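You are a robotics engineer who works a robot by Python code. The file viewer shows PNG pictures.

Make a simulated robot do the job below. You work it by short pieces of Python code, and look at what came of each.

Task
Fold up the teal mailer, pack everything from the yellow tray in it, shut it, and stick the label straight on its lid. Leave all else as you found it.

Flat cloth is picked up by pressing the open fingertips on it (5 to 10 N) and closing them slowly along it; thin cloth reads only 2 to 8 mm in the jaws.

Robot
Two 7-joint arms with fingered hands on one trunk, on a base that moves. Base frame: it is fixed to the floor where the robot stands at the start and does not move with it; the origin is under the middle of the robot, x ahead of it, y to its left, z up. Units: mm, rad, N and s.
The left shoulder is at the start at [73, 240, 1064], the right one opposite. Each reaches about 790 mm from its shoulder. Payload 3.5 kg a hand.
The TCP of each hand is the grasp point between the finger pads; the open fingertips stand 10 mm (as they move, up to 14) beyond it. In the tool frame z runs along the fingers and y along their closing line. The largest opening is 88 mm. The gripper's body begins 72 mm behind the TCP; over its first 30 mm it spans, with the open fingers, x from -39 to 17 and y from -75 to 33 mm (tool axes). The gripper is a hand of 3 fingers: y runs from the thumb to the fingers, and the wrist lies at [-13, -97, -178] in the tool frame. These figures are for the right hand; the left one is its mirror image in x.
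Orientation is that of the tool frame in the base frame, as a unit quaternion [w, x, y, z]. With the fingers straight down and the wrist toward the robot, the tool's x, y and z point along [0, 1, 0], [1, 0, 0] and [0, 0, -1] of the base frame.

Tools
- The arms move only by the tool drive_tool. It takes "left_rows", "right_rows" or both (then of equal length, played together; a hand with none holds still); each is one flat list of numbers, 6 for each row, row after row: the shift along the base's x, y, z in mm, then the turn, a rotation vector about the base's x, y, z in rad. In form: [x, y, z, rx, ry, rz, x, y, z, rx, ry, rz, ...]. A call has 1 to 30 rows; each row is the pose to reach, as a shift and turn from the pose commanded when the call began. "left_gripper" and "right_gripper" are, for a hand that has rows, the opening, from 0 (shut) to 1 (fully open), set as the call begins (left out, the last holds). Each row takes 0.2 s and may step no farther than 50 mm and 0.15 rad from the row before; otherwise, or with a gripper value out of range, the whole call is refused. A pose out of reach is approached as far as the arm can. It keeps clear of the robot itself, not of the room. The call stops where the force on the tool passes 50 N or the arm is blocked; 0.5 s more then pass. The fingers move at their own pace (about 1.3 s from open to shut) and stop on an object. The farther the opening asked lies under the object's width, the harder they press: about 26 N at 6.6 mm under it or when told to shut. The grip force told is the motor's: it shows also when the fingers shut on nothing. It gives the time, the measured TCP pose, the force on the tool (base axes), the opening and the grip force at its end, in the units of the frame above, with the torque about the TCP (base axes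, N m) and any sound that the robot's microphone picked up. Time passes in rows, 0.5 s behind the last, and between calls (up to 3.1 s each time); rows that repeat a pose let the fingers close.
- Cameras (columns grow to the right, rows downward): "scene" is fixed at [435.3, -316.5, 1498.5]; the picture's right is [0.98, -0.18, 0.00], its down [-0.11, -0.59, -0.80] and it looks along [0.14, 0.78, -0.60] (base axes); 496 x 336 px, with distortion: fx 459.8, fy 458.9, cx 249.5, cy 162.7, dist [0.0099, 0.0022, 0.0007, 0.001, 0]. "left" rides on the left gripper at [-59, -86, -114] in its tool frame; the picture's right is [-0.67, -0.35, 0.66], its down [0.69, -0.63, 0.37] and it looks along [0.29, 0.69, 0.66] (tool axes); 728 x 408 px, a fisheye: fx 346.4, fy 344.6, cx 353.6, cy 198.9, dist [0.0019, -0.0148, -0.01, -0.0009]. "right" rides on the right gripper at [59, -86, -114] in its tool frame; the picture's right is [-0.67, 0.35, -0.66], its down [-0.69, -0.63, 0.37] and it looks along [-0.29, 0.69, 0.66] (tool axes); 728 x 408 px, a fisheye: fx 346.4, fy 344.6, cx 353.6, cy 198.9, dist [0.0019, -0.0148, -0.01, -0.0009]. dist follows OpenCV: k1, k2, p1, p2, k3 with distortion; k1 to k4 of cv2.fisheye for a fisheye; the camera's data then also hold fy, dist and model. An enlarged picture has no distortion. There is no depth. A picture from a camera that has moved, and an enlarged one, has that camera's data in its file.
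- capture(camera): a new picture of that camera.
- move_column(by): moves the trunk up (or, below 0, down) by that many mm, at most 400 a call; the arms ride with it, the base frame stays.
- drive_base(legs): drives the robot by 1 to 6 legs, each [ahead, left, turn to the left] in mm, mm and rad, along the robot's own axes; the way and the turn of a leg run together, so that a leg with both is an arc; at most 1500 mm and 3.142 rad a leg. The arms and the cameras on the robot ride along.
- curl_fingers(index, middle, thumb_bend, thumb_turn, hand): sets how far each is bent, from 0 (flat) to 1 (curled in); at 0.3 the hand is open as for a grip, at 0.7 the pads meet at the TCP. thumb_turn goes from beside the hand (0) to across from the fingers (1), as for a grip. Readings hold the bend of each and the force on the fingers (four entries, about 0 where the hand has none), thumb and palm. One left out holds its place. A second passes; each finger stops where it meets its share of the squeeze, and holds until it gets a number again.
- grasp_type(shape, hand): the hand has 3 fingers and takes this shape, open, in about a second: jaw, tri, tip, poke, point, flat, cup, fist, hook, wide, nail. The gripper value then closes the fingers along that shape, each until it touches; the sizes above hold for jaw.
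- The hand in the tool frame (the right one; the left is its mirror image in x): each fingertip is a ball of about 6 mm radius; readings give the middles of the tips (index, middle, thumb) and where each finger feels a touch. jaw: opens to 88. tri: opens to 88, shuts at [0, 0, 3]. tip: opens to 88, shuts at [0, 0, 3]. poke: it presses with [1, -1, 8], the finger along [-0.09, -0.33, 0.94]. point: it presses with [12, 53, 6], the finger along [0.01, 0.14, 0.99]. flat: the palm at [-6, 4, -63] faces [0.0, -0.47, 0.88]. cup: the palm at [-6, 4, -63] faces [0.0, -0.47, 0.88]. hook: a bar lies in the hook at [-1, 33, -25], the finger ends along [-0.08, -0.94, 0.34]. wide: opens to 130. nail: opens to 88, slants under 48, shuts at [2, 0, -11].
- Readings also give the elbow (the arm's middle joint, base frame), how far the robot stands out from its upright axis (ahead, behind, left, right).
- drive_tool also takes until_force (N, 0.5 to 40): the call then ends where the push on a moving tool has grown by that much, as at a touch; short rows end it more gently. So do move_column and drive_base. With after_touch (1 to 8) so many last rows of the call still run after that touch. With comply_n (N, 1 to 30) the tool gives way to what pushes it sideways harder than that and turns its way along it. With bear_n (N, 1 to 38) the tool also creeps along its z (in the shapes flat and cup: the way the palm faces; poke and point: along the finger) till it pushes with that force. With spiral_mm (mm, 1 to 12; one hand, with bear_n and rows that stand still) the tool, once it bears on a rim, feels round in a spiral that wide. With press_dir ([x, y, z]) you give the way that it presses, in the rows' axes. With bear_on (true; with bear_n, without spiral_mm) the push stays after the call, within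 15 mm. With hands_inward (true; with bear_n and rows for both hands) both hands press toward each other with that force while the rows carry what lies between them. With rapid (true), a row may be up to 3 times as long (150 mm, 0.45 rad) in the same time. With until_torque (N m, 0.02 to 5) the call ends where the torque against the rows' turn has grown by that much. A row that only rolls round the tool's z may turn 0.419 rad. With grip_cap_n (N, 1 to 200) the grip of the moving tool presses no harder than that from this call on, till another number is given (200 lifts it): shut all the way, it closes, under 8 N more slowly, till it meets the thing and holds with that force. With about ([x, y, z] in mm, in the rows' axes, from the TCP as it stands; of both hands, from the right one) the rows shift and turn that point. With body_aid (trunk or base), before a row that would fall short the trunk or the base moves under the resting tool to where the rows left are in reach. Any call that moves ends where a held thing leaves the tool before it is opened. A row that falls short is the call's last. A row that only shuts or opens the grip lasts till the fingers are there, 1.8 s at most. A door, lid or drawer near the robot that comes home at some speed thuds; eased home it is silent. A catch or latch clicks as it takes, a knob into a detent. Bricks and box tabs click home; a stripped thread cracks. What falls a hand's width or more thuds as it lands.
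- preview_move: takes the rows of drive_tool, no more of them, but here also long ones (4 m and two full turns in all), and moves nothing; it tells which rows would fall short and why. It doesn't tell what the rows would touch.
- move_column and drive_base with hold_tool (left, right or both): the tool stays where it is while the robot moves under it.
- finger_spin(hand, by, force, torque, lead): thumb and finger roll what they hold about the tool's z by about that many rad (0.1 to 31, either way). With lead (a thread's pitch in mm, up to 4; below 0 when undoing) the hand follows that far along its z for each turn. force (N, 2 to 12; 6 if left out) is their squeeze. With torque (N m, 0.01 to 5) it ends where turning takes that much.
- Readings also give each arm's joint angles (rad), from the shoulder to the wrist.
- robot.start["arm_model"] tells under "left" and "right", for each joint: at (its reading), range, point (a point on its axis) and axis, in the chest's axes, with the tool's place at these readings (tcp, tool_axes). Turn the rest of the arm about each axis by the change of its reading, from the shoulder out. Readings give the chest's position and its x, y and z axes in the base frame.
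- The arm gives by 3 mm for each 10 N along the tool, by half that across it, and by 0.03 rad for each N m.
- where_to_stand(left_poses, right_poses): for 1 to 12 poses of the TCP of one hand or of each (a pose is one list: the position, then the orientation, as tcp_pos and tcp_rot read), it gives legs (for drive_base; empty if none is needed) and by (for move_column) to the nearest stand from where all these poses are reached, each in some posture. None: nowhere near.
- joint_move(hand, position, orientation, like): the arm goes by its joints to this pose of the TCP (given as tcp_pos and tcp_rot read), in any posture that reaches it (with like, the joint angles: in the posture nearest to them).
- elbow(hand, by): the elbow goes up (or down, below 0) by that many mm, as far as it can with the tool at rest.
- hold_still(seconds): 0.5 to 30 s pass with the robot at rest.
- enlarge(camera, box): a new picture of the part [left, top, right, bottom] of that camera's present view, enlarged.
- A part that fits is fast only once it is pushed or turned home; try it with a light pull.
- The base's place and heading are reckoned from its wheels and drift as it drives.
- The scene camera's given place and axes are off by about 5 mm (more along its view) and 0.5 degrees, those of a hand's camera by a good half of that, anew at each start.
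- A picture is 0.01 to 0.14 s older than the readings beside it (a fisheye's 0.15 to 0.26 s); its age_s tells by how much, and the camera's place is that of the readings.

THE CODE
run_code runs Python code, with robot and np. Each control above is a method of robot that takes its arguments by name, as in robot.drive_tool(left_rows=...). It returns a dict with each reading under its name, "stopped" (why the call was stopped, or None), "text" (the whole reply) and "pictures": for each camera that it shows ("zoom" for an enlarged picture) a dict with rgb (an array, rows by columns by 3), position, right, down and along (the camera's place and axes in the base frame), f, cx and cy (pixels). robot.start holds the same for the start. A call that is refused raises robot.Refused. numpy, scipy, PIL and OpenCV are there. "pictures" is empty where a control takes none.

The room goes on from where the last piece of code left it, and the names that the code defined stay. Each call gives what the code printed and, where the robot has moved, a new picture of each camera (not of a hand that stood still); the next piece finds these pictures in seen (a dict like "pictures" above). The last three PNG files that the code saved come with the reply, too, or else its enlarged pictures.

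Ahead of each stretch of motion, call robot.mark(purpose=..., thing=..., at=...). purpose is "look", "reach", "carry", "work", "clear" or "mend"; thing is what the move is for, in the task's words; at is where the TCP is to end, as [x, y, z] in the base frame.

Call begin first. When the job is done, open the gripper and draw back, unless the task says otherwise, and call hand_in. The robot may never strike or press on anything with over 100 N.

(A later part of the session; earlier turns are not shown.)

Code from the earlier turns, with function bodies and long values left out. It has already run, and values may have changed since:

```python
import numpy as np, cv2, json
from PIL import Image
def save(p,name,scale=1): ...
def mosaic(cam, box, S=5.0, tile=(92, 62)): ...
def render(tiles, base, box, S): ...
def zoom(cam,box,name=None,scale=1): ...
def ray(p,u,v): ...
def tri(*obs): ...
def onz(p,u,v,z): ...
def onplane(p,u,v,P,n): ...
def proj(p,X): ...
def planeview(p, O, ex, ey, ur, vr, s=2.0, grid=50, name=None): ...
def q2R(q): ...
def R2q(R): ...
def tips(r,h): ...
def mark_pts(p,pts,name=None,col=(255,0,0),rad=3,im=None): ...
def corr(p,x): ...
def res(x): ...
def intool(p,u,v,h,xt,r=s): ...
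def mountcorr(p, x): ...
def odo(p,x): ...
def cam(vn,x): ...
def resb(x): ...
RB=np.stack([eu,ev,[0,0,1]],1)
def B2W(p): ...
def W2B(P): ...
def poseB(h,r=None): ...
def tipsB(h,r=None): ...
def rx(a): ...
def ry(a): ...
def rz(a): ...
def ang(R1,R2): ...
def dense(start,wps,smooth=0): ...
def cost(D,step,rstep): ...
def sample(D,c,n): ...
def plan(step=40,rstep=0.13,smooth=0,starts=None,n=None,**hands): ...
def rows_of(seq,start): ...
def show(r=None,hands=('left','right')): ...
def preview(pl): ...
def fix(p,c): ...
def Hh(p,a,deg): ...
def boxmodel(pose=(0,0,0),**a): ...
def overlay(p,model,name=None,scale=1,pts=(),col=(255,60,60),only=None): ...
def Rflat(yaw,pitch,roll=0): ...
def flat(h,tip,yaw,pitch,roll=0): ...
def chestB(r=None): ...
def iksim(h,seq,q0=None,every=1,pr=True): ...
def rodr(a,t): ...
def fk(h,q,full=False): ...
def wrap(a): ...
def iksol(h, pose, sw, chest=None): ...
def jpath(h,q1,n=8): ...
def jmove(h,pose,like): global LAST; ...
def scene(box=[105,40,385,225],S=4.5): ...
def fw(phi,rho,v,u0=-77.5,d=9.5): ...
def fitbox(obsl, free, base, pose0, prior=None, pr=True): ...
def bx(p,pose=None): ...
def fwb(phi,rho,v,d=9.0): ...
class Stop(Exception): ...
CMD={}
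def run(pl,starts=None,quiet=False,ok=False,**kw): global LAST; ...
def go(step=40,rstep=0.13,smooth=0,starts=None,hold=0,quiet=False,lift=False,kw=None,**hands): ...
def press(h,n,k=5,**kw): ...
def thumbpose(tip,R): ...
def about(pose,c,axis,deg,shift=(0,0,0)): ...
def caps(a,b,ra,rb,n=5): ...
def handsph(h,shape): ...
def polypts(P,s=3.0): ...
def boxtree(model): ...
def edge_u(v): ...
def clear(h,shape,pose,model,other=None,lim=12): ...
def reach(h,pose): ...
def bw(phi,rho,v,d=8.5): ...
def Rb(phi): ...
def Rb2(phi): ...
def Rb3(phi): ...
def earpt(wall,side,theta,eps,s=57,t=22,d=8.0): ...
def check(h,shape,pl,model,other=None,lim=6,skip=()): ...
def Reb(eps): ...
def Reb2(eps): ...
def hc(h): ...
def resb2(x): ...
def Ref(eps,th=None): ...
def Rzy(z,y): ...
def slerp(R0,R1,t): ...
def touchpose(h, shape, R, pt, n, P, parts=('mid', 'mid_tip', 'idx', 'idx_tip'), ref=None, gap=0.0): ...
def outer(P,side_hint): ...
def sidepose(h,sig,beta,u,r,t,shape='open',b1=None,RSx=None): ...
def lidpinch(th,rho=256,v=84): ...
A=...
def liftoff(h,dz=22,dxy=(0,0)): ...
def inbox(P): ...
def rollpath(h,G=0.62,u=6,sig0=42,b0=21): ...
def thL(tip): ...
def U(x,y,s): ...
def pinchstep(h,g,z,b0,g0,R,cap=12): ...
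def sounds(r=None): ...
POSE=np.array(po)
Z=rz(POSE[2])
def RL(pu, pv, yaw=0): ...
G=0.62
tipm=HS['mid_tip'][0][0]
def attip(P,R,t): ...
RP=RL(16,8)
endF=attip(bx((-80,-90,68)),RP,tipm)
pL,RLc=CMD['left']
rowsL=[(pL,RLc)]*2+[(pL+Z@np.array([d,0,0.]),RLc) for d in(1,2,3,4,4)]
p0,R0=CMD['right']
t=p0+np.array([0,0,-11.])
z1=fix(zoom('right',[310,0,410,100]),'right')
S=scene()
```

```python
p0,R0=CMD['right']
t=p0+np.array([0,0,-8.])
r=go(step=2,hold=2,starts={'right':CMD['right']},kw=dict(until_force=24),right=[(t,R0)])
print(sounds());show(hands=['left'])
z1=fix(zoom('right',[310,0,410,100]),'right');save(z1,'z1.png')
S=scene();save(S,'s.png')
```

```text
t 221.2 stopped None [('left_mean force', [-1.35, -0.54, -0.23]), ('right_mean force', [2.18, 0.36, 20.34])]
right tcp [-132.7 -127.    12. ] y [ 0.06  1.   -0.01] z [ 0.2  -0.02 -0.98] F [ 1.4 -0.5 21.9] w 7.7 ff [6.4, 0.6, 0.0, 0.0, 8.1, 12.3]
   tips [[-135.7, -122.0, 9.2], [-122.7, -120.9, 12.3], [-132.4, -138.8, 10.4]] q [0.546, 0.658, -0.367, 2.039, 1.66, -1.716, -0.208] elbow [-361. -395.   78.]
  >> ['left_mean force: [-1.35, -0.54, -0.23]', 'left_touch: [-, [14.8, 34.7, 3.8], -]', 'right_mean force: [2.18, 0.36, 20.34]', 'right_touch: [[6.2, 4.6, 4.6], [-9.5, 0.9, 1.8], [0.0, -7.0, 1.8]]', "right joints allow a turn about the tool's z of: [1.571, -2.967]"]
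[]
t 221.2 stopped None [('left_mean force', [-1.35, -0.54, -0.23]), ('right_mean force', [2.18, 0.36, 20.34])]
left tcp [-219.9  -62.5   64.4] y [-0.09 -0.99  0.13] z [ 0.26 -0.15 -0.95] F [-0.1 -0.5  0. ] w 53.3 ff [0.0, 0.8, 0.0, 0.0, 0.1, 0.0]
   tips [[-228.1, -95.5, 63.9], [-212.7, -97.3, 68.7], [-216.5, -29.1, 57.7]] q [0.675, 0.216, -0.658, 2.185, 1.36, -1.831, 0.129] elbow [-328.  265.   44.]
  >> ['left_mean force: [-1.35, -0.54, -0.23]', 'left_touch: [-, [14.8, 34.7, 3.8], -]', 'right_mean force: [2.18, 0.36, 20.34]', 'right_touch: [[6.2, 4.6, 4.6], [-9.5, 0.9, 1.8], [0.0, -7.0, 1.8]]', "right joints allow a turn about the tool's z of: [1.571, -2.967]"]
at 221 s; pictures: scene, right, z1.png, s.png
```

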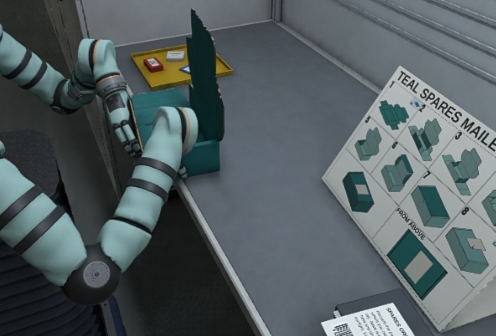

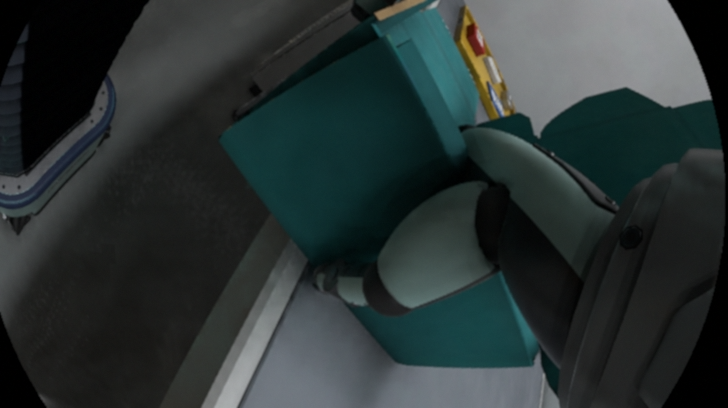

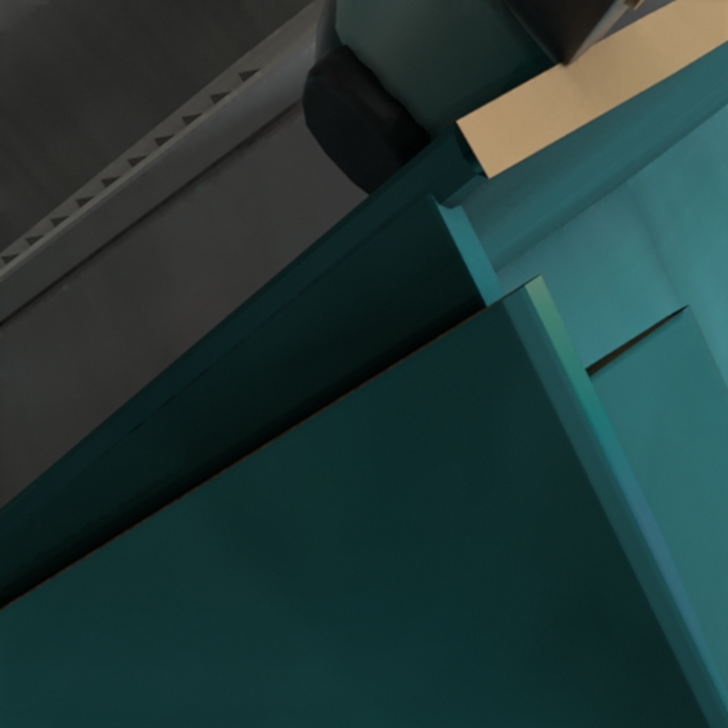

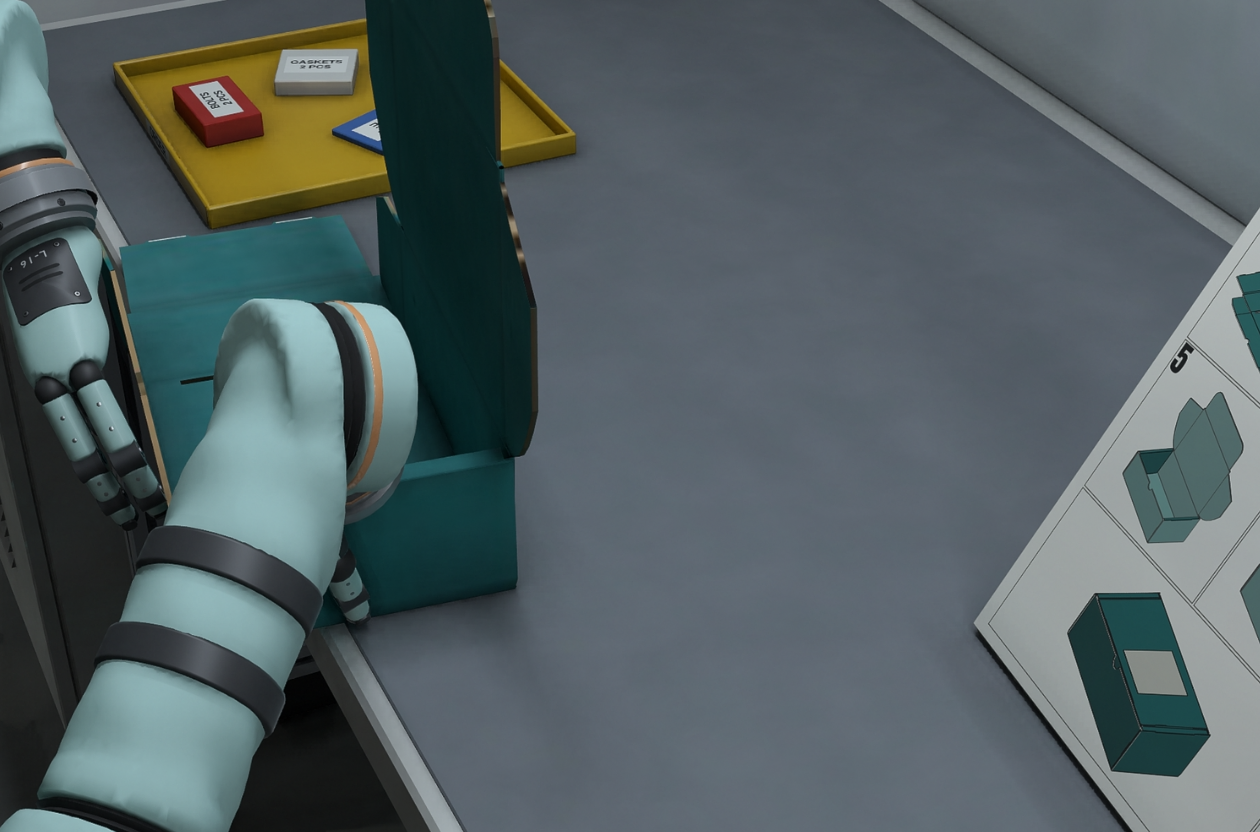

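```python
pL,RLc=CMD['left']
t=pL+rz(-5.5)@np.array([10,0,0.])
robot.mark(purpose='work',thing='front wall of the teal mailer',at=B2W(t).tolist())
r=go(step=2,hold=1,starts={'left':CMD['left']},kw=dict(until_force=12),left=[(t,RLc)])
print(sounds());show(hands=['right'])
z1=fix(zoom('right',[310,0,410,100]),'right');save(z1,'z1.png')
S=scene();save(S,'s.png')
```

```text
t 222.6 stopped None []
left tcp [-211.9  -63.2   63.8] y [-0.1  -0.99  0.14] z [ 0.26 -0.16 -0.95] F [-4.5  0.9  1.1] w 53.0 ff [0.0, 5.0, 0.1, 0.0, 0.0, 0.0]
   tips [[-220.3, -96.2, 63.4], [-206.0, -96.6, 67.1], [-208.2, -29.9, 57.0]] q [0.689, 0.218, -0.642, 2.154, 1.372, -1.815, 0.101] elbow [-327.  266.   46.]
  >> ['left_touch: [-, [12.5, 33.4, 10.1], -]', 'right_touch: [[5.5, 4.1, 6.9], [-8.5, 1.1, 1.9], [0.1, -7.2, 1.7]]', "left joints allow a turn about the tool's z of: [4.538, -1.047]"]
[]
t 222.6 stopped None []
right tcp [-132.7 -127.    12. ] y [ 0.06  1.   -0.01] z [ 0.2  -0.02 -0.98] F [ 3.3  0.1 19.5] w 7.6 ff [7.4, 0.4, 0.0, 0.0, 8.1, 11.1]
   tips [[-135.7, -122.0, 9.2], [-122.7, -120.9, 12.3], [-132.4, -138.8, 10.5]] q [0.546, 0.658, -0.365, 2.039, 1.66, -1.716, -0.208] elbow [-361. -395.   78.]
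  >> ['left_touch: [-, [12.5, 33.4, 10.1], -]', 'right_touch: [[5.5, 4.1, 6.9], [-8.5, 1.1, 1.9], [0.1, -7.2, 1.7]]', "left joints allow a turn about the tool's z of: [4.538, -1.047]"]
at 223 s; pictures: scene, left, z1.png, s.png
```

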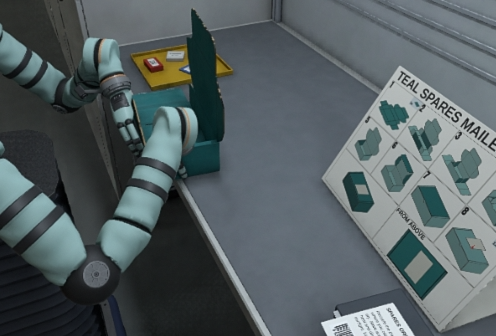

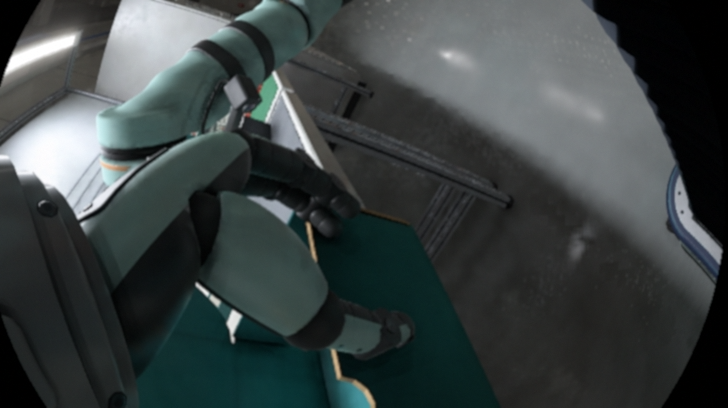

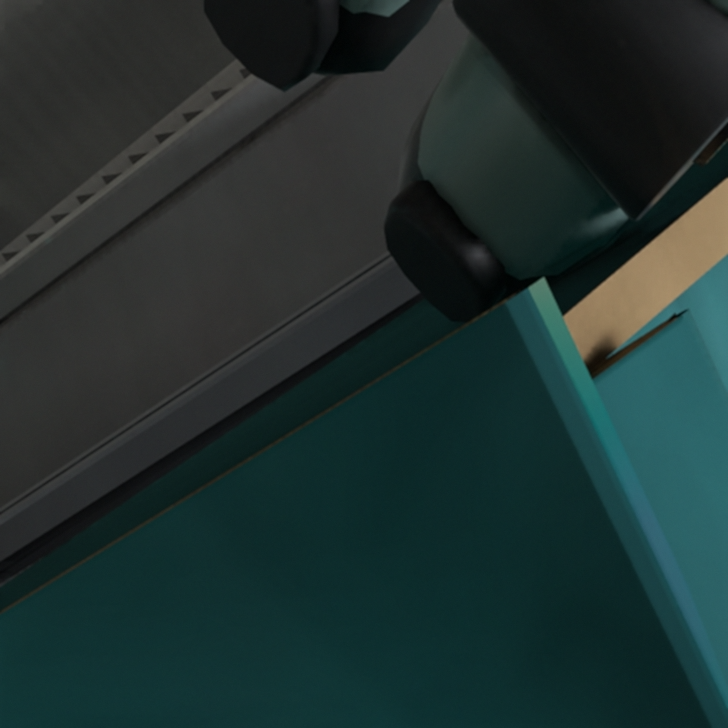

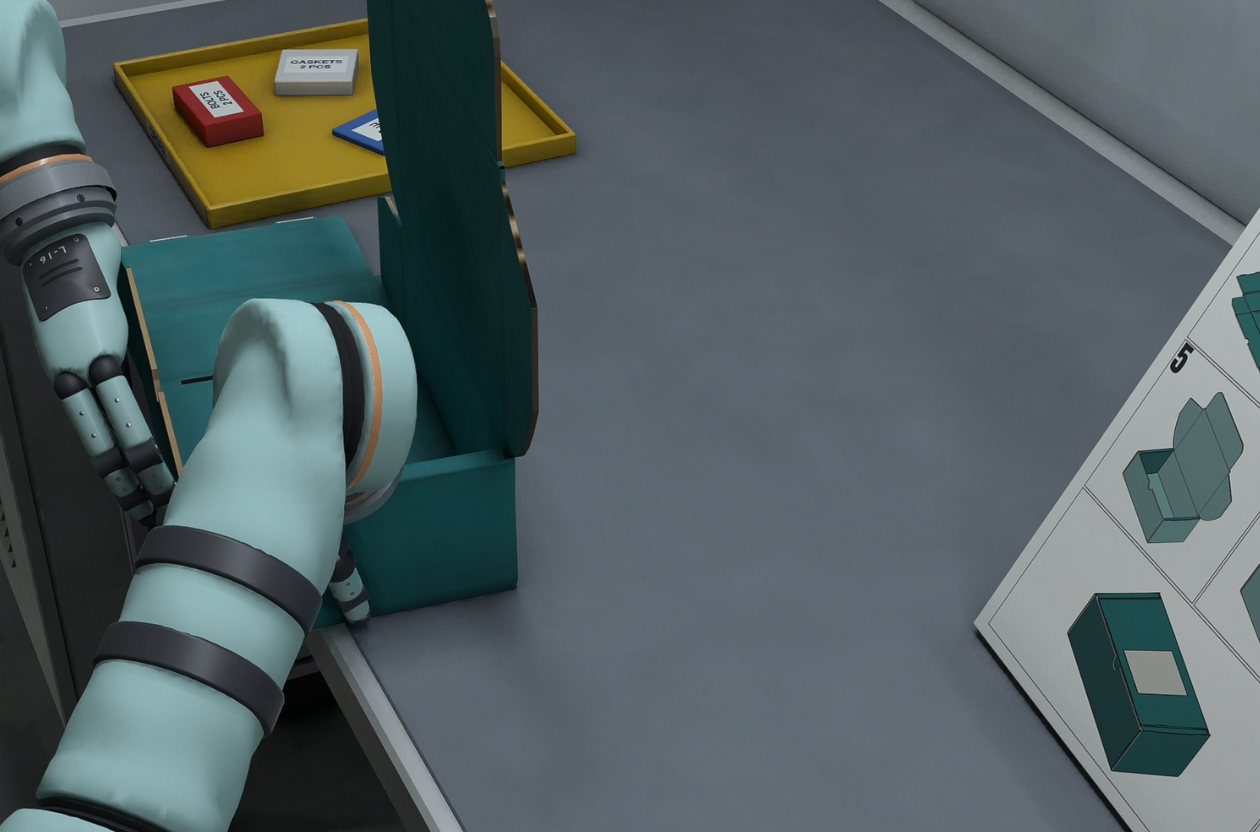

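```python
robot.mark(purpose='work',thing='right inner wall of the teal mailer',at=B2W(poseB('right')[0]).tolist())
r=run({'right':[CMD['right']]*3},starts={'right':CMD['right']},grip_cap_n=26,right_gripper=0.0)
print(sounds(),r['right_fingertips'],r['right_gripper_force']);show(hands=['left'])
z1=fix(zoom('right',[310,0,410,100]),'right');save(z1,'z1.png')
S=scene();save(S,'s.png')
```

```text
t 223.5 stopped None [('left_mean force', [-5.38, -0.47, 0.2]), ('right_mean force', [2.91, -0.54, 18.39])]
right tcp [-132.6 -127.4   11.7] y [ 0.06  1.   -0.01] z [ 0.2  -0.02 -0.98] F [ 2.8 -2.3 18.4] w 6.1 ff [18.3, 5.7, 0.0, 0.0, 25.0, 11.8]
   tips [[-136.8, -121.7, 8.9], [-123.0, -123.4, 12.2], [-133.0, -136.8, 9.9]] q [0.546, 0.658, -0.365, 2.037, 1.66, -1.716, -0.209] elbow [-362. -395.   76.]
  >> ['left_mean force: [-5.38, -0.47, 0.2]', 'left_touch: [-, [12.3, 32.9, 9.2], -]', 'right_mean force: [2.91, -0.54, 18.39]', 'right_touch: [[5.3, 3.2, 2.7], [-8.6, 1.7, 1.5], [-0.1, -6.8, 1.7]]', "right joints allow a turn about the tool's z of: [1.571, -2.793]"]
[] [[5.0, 5.5, 1.8], [-9.3, 4.6, 1.4], [0.2, -9.4, 1.9]] 26.0
t 223.5 stopped None [('left_mean force', [-5.38, -0.47, 0.2]), ('right_mean force', [2.91, -0.54, 18.39])]
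left tcp [-212.1  -63.5   63.7] y [-0.1  -0.99  0.13] z [ 0.26 -0.16 -0.95] F [-6.6 -0.2 -0.1] w 52.9 ff [0.1, 6.5, 0.0, 0.0, 0.0, 0.0]
   tips [[-220.5, -96.5, 63.3], [-205.5, -97.5, 68.5], [-208.3, -30.2, 56.9]] q [0.691, 0.218, -0.642, 2.154, 1.374, -1.815, 0.099] elbow [-327.  266.   46.]
  >> ['left_mean force: [-5.38, -0.47, 0.2]', 'left_touch: [-, [12.3, 32.9, 9.2], -]', 'right_mean force: [2.91, -0.54, 18.39]', 'right_touch: [[5.3, 3.2, 2.7], [-8.6, 1.7, 1.5], [-0.1, -6.8, 1.7]]', "right joints allow a turn about the tool's z of: [1.571, -2.793]"]
at 223 s; pictures: scene, z1.png, s.png
```

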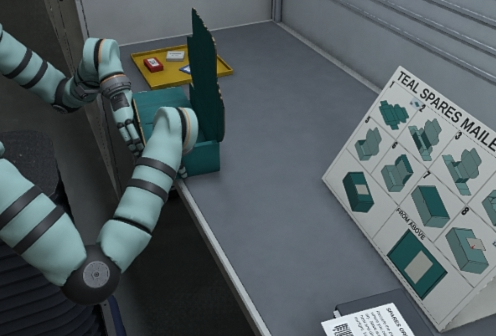

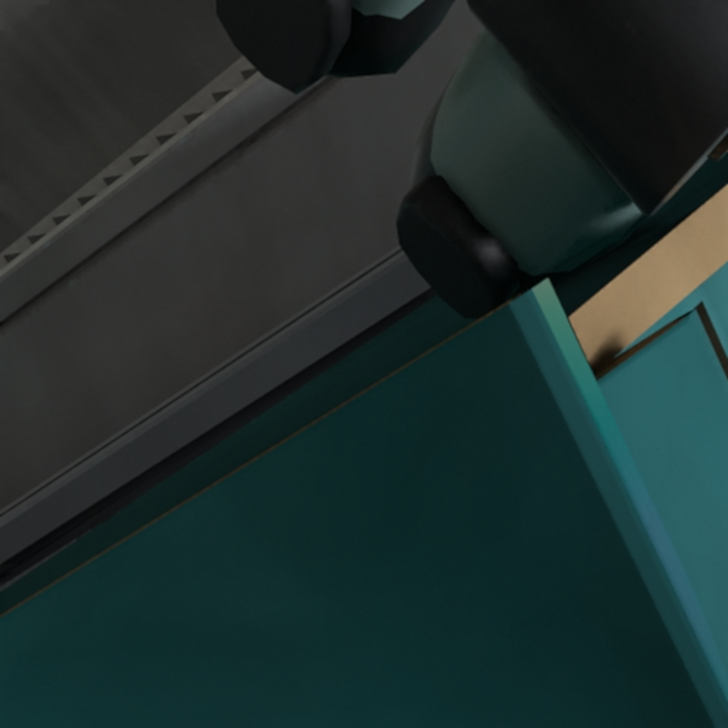

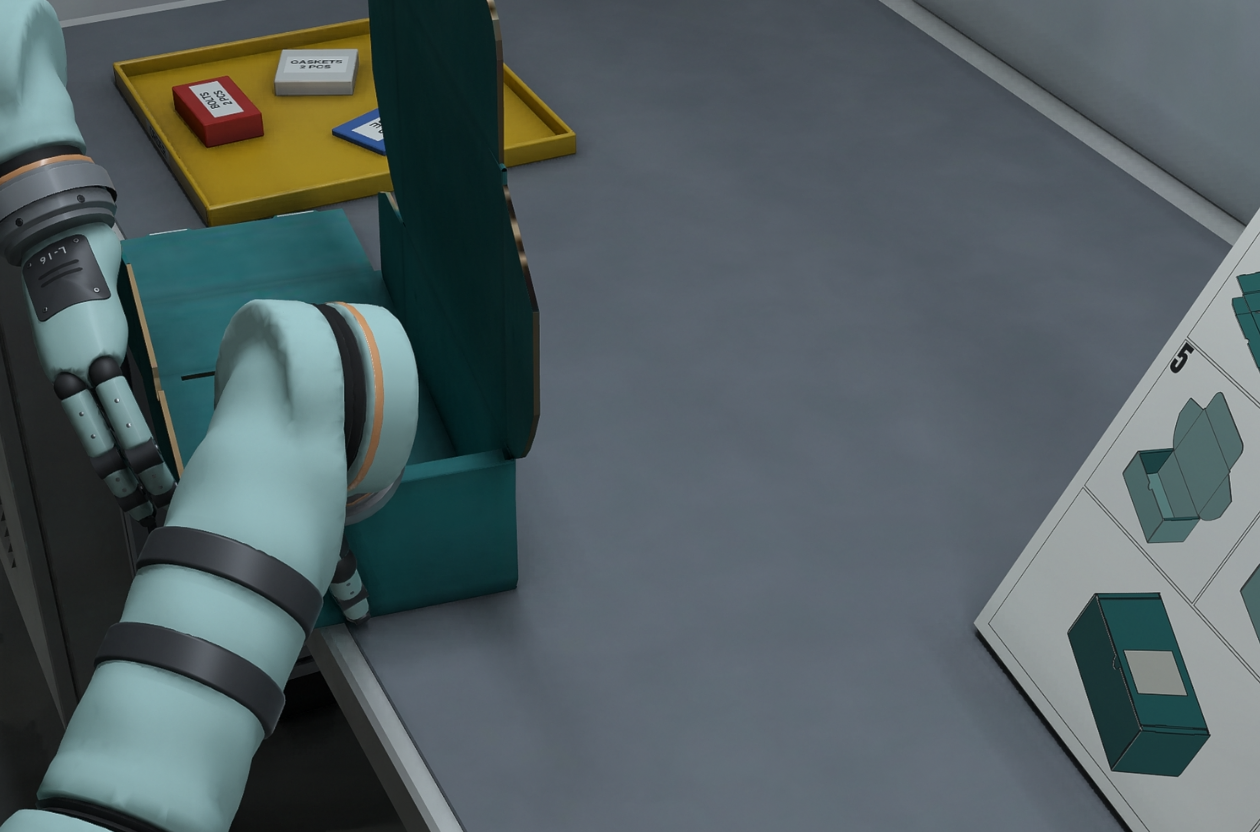

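```python
print(z1['f'],z1['cx'],z1['cy'],inbox(W2B(z1['position'])))
obs=[(S,'Sr',1,517,588),(S,'Sr',2,514,459),(S,'L',3,503,168),(S,'Il',3,121,241),(S,'Il',2,343,209),(z1,'Sr',3,530,290)]
Rr=hc('right');save(Rr,'r.png',1.6)
obs+= [(Rr,'Sr',0,222,138),(Rr,'Sr',1,398,365)]
A.update(F=91)
po,A2=fitbox(obs,['B','Sr','Sl'],A,POSE)
def onplane(p,x,y,P0,n):
    o,d=ray(p,x,y);o=W2B(o);d=RB.T@d;return o+d*((P0-o)@n)/(d@n)
P_old=POSE.copy();POSE=np.array(po);Z=rz(POSE[2])
for nm,(x,y),u in(('outer top out',(510,300),-77.5),('outer top mid',(530,289),-77.5),('outer top in',(549,279),-77.5),('strip start',(598,378),-73.5),('strip end',(697,308),-73.5),('inner top',(703,302),-73.5)):
    print(nm,inbox(onplane(z1,x,y,bx((u,0,0)),Z[:,0])).round(1), 'v=-119:',inbox(onplane(z1,x,y,bx((0,-119,0)),Z[:,1])).round(1))
overlay(z1,boxmodel(POSE,**dict(A2,Ir=180,I1r=90)),'z1.png',only=['Sr','Rr','F'])
```

```text
1999.3 321.0 1318.3 [ -70.6133 -204.9649  111.1069]
pose [-115.5  -15.9   -5.7] {'F': 91.0, 'B': 88.5, 'L': -0.1, 'EFr': 90.0, 'Dr': 3.3, 'Dl': -3.0, 'EBr': 90.0, 'EBl': -1.0, 'Sr': 91.1, 'Ir': 180.0, 'I1r': 70.0, 'Sl': 4.8} res [ 2. -0. -2. -2.  1.  5.  1.  0. -0. -0. -0.  0. -2. -2. -2. -6.]
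outer top out [ -77.5 -114.7   75.2] v=-119: [ -77.7 -119.    76.9]
outer top mid [ -77.5 -115.9   76.6] v=-119: [ -77.6 -119.    77.8]
outer top in [ -77.5 -117.4   78.1] v=-119: [ -77.6 -119.    78.7]
strip start [ -73.5 -120.4   79.4] v=-119: [ -73.4 -119.    78.8]
strip end [ -73.5 -115.1   82.3] v=-119: [ -73.8 -119.    83.6]
inner top [ -73.5 -114.    82.3] v=-119: [ -73.9 -119.    83.9]
at 223 s; pictures: r.png, z1.png
```

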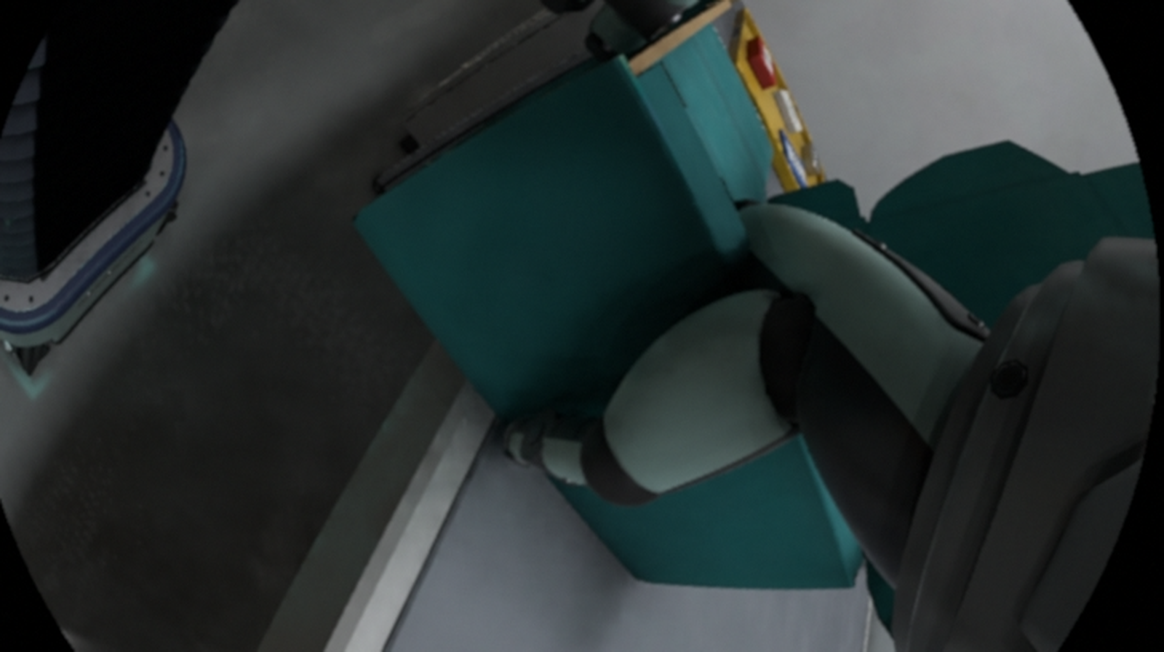

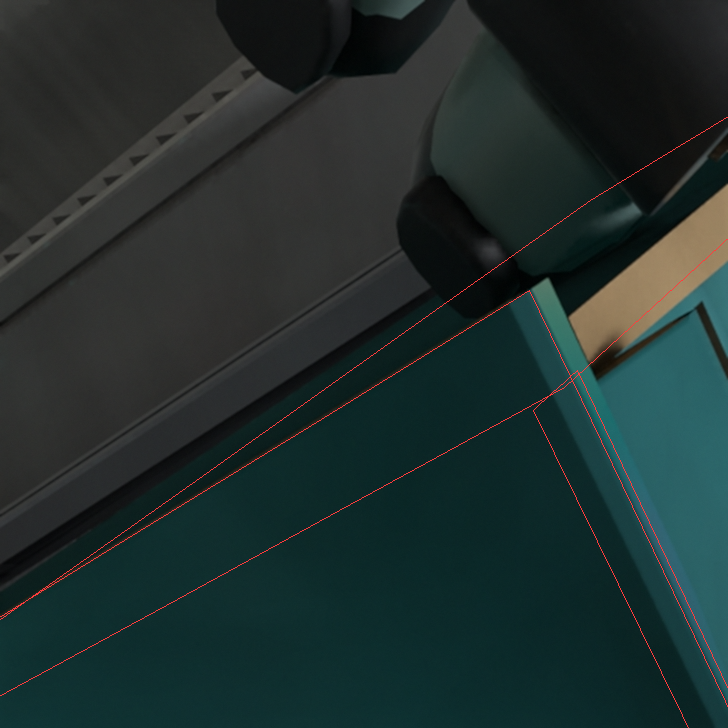

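```python
A.update(A2);A['Sl']=0;m=boxmodel(POSE,**A)
pl_,Rl_=poseB('left')
look=(bx((-35,-5,122)),RL(12,14))
wl=[(pl_+Z@np.array([-10,3,8.]),Rl_),(pl_+Z@np.array([-4,18,46.]),Rl_),look]
pl=plan(step=25,smooth=8,left=wl)
check('left',G,pl['left'],m,(0.1,poseB('right')),lim=6)
robot.mark(purpose='look',thing='tabs of the right inner wall',at=B2W(look[0]).tolist())
r=run(pl,ok=True);print(sounds())
L=hc('left');overlay(L,m,'l.png',1.6,only=['Ir','F','base'])
q=proj(L,B2W(np.array([bx((-70,-112,0)),bx((70,-112,0)),bx((-70,-112,80))])));print(q)
```

```text
t 225.0 stopped None []
left tcp [-150.1  -18.   123.5] y [-0.14 -0.96  0.24] z [ 0.18 -0.26 -0.95] F [ 0.7 -0.1  0.7] w 53.1 ff [0.0, 0.0, 0.0, 0.1, 0.0, 0.0]
   tips [[-160.1, -50.4, 126.8], [-145.3, -51.7, 130.3], [-145.3, 14.3, 113.3]] q [0.824, 0.312, -0.377, 2.002, 1.768, -1.854, -0.009] elbow [-285.  287.   82.]
  >> ['right_touch: [[4.8, 3.2, 3.6], [-8.5, 1.6, 2.2], [-0.4, -6.5, 2.5]]', "left joints allow a turn about the tool's z of: [4.189, -1.571]"]
[]
[[482.0197 181.3318]
 [389.6859 293.9206]
 [408.6524 138.3876]]
at 225 s; pictures: scene, left, l.png
```

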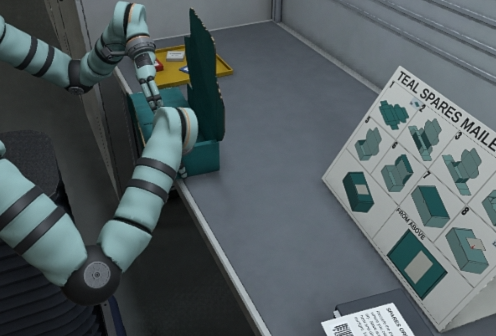

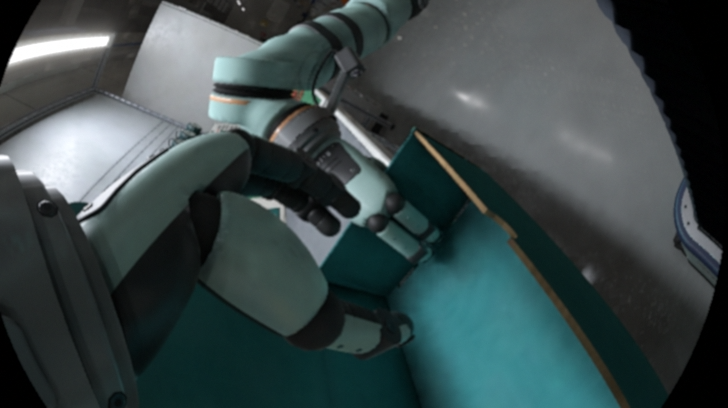

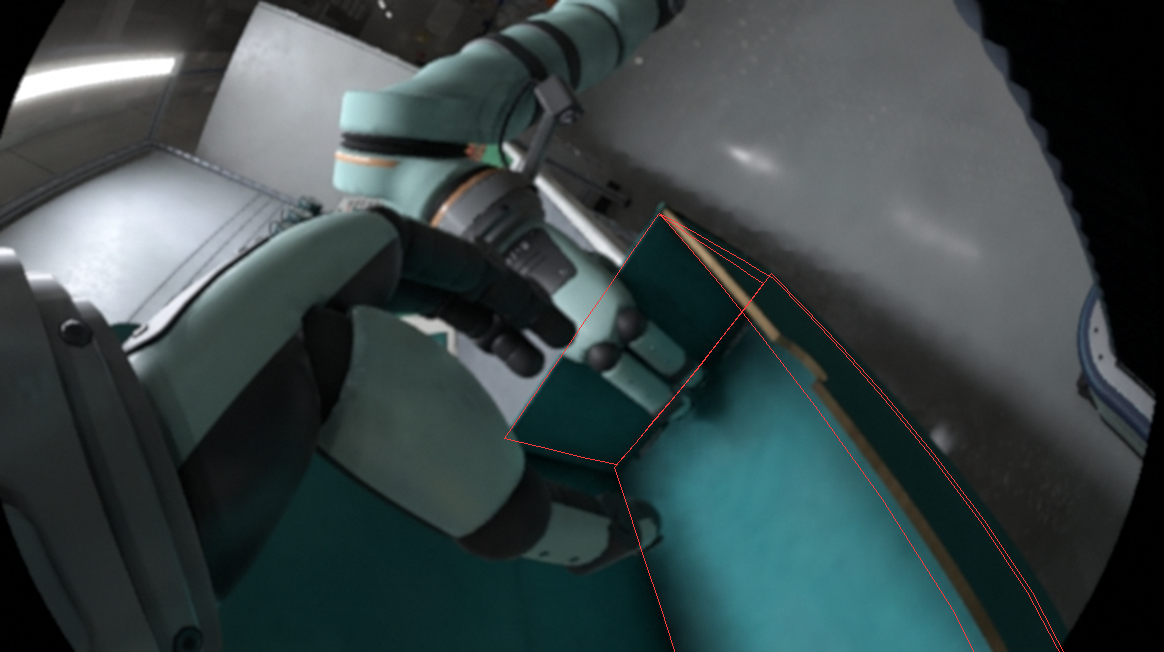

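```python
def bright(p,name,g=0.55):
    a=(np.asarray(p['rgb']).astype(float)/255)**g*255
    Image.fromarray(a.clip(0,255).astype(np.uint8)).save(name)
z1=fix(zoom('left',[425,185,490,250]),'left');bright(z1,'z1.png')
z2=fix(zoom('left',[375,245,440,310]),'left');bright(z2,'z2.png')
z3=fix(zoom('left',[380,115,445,180]),'left');bright(z3,'z3.png')
```

```text
at 225 s; pictures: z1.png, z2.png, z3.png
```

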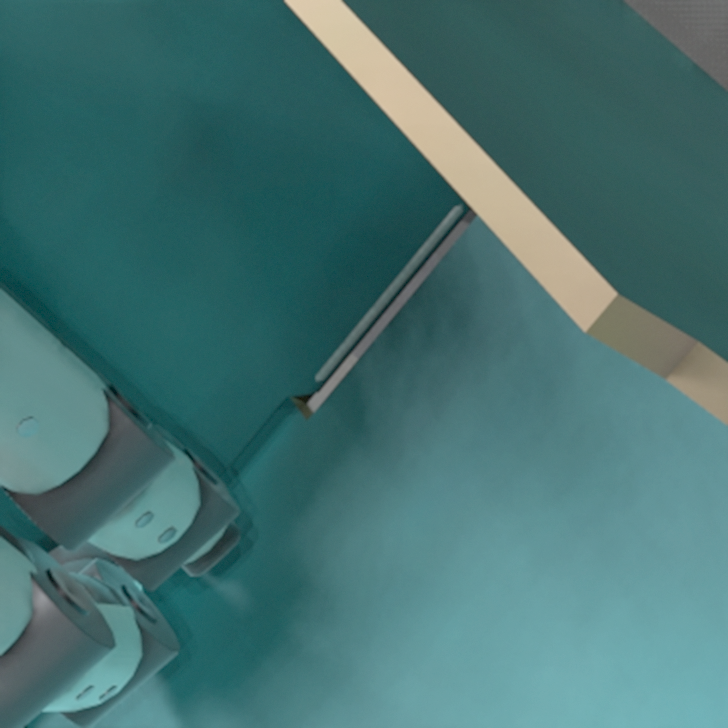

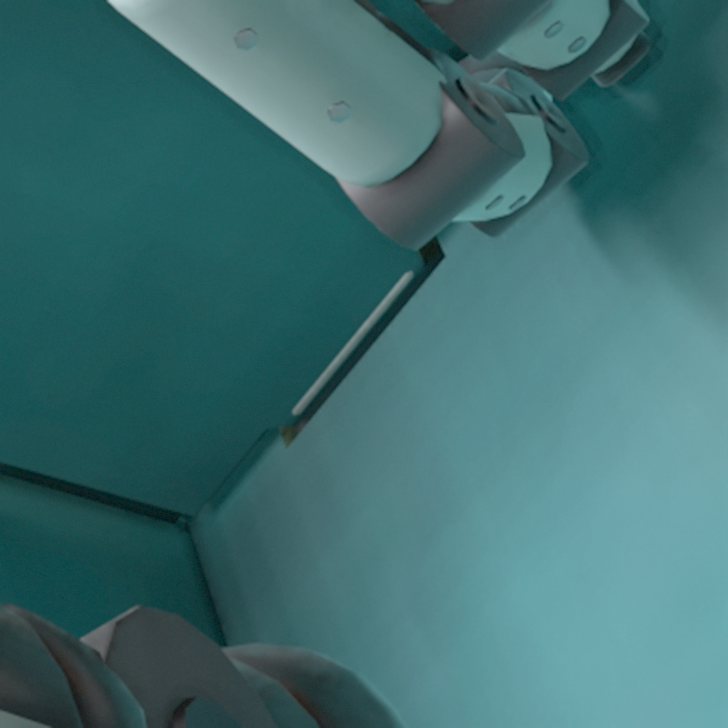

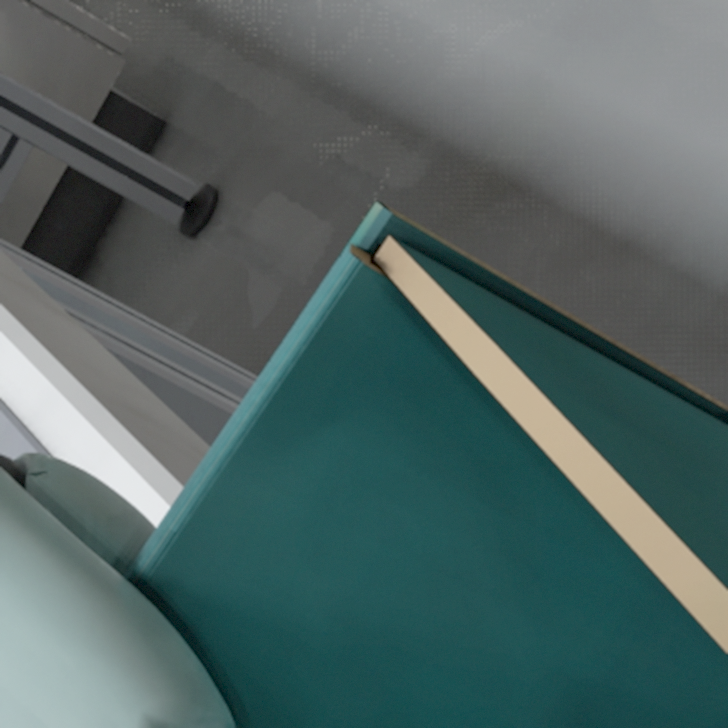

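```python
p0,R0=CMD['right'];print(p0)
c=p0+R0@np.array([6,3,-71.]);ax=Z@np.array([0,-1,0.])
rows=[(p0,R0)]+[about((p0,R0),c,ax,d) for d in(3,6,9)]
print(rows[-1][0]-p0,rows[-1][1][:,2])
rows+=[(rows[-1][0]+[0,0,-d],rows[-1][1]) for d in(1.5,3,3,3)]
robot.mark(purpose='work',thing='right inner wall of the teal mailer',at=B2W(rows[-1][0]+[0,0,7]).tolist())
r=run({'right':rows},starts={'right':CMD['right']},grip_cap_n=3.5,right_gripper=0.0)
print(sounds())
z1=fix(zoom('left',[425,185,490,250]),'left');bright(z1,'z1.png')
z2=fix(zoom('left',[375,245,440,310]),'left');bright(z2,'z2.png')
z3=fix(zoom('left',[380,115,445,180]),'left');bright(z3,'z3.png')
```

```text
[-133.4898 -126.3341    4.5   ]
[10.3806 -1.0332  4.044 ] [ 0.3544 -0.018  -0.9349]
t 226.7 stopped None [('left_mean force', [0.26, 0.25, -0.05]), ('right_mean force', [-3.67, 3.17, 23.44])]
right tcp [-125.6 -126.3   12.2] y [ 0.06  1.   -0.01] z [ 0.34 -0.03 -0.94] F [-3.   3.7 23.1] w 7.3 ff [15.2, 0.2, 0.0, 0.0, 4.4, 12.5]
   tips [[-129.8, -121.3, 8.7], [-115.8, -119.8, 13.5], [-126.9, -139.2, 9.6]] q [0.492, 0.628, -0.344, 2.101, 1.508, -1.658, -0.298] elbow [-377. -392.   64.]
  >> ['left_mean force: [0.26, 0.25, -0.05]', 'right_mean force: [-3.67, 3.17, 23.44]', 'right_touch: [[7.7, 5.8, 7.4], -, [1.2, -8.1, 1.7]]', "right joints allow a turn about the tool's z of: [1.571, -1.92]"]
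[]
at 227 s; pictures: scene, right, z1.png, z2.png, z3.png
```

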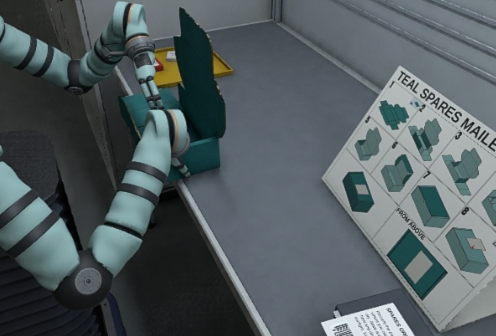

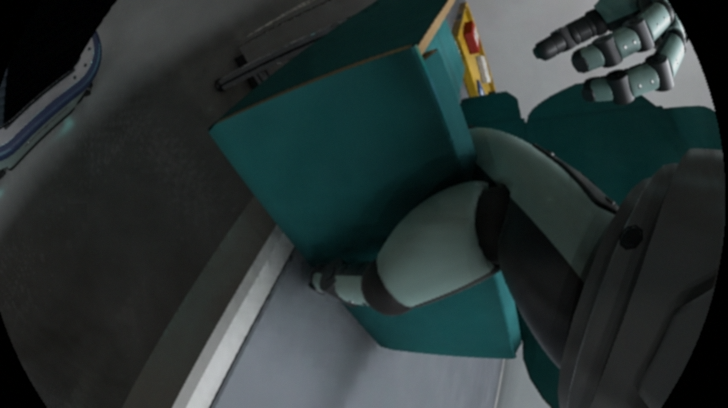

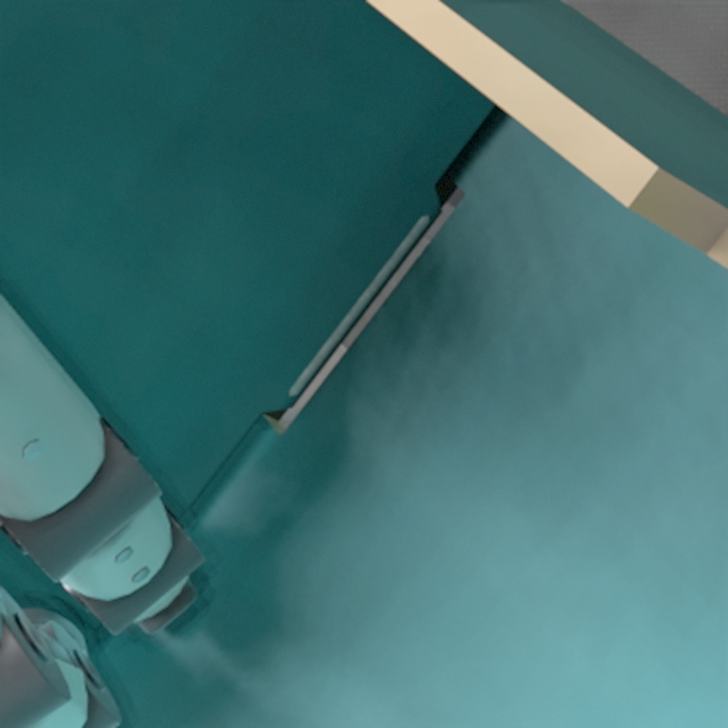

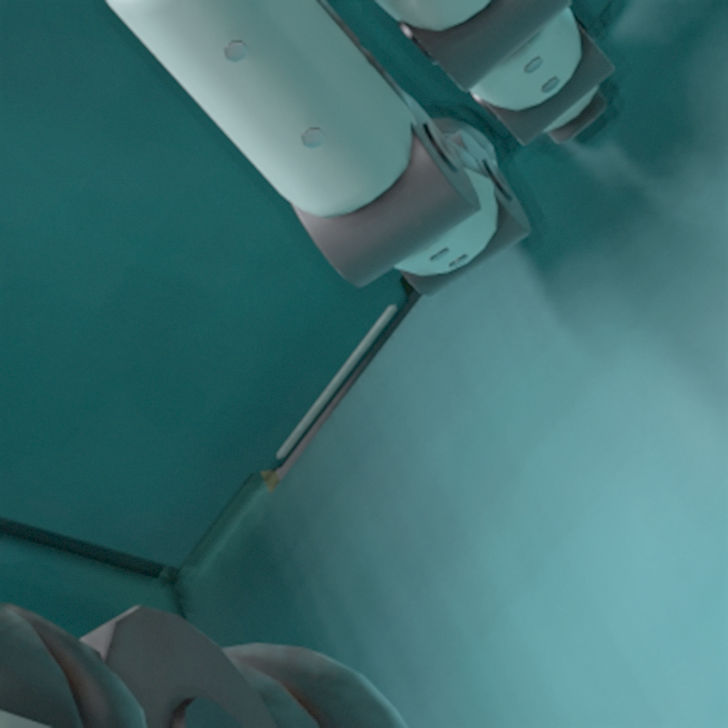

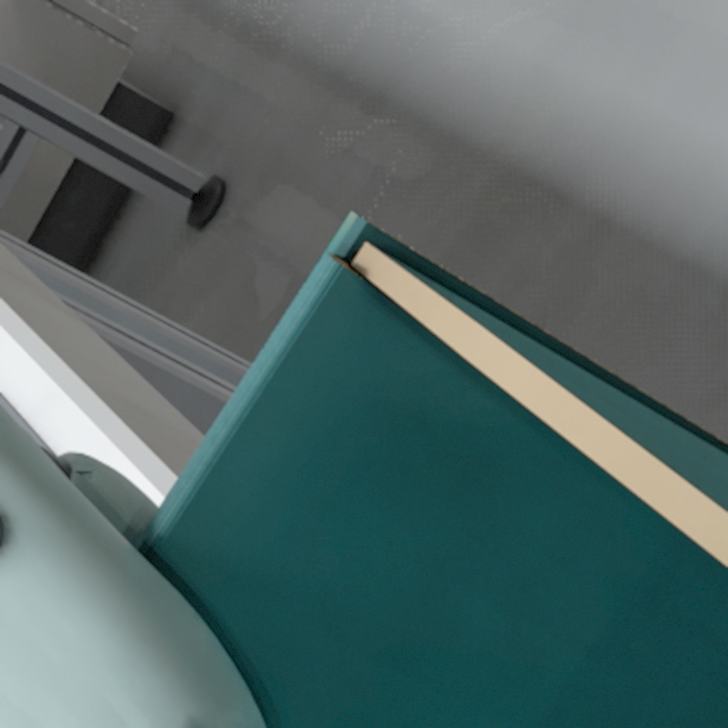

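```python
S=scene();L=hc('left');Rr=hc('right');save(S,'s.png');save(L,'l.png',1.6);save(Rr,'r.png',1.6)
```

```text
at 227 s; pictures: s.png, l.png, r.png
```

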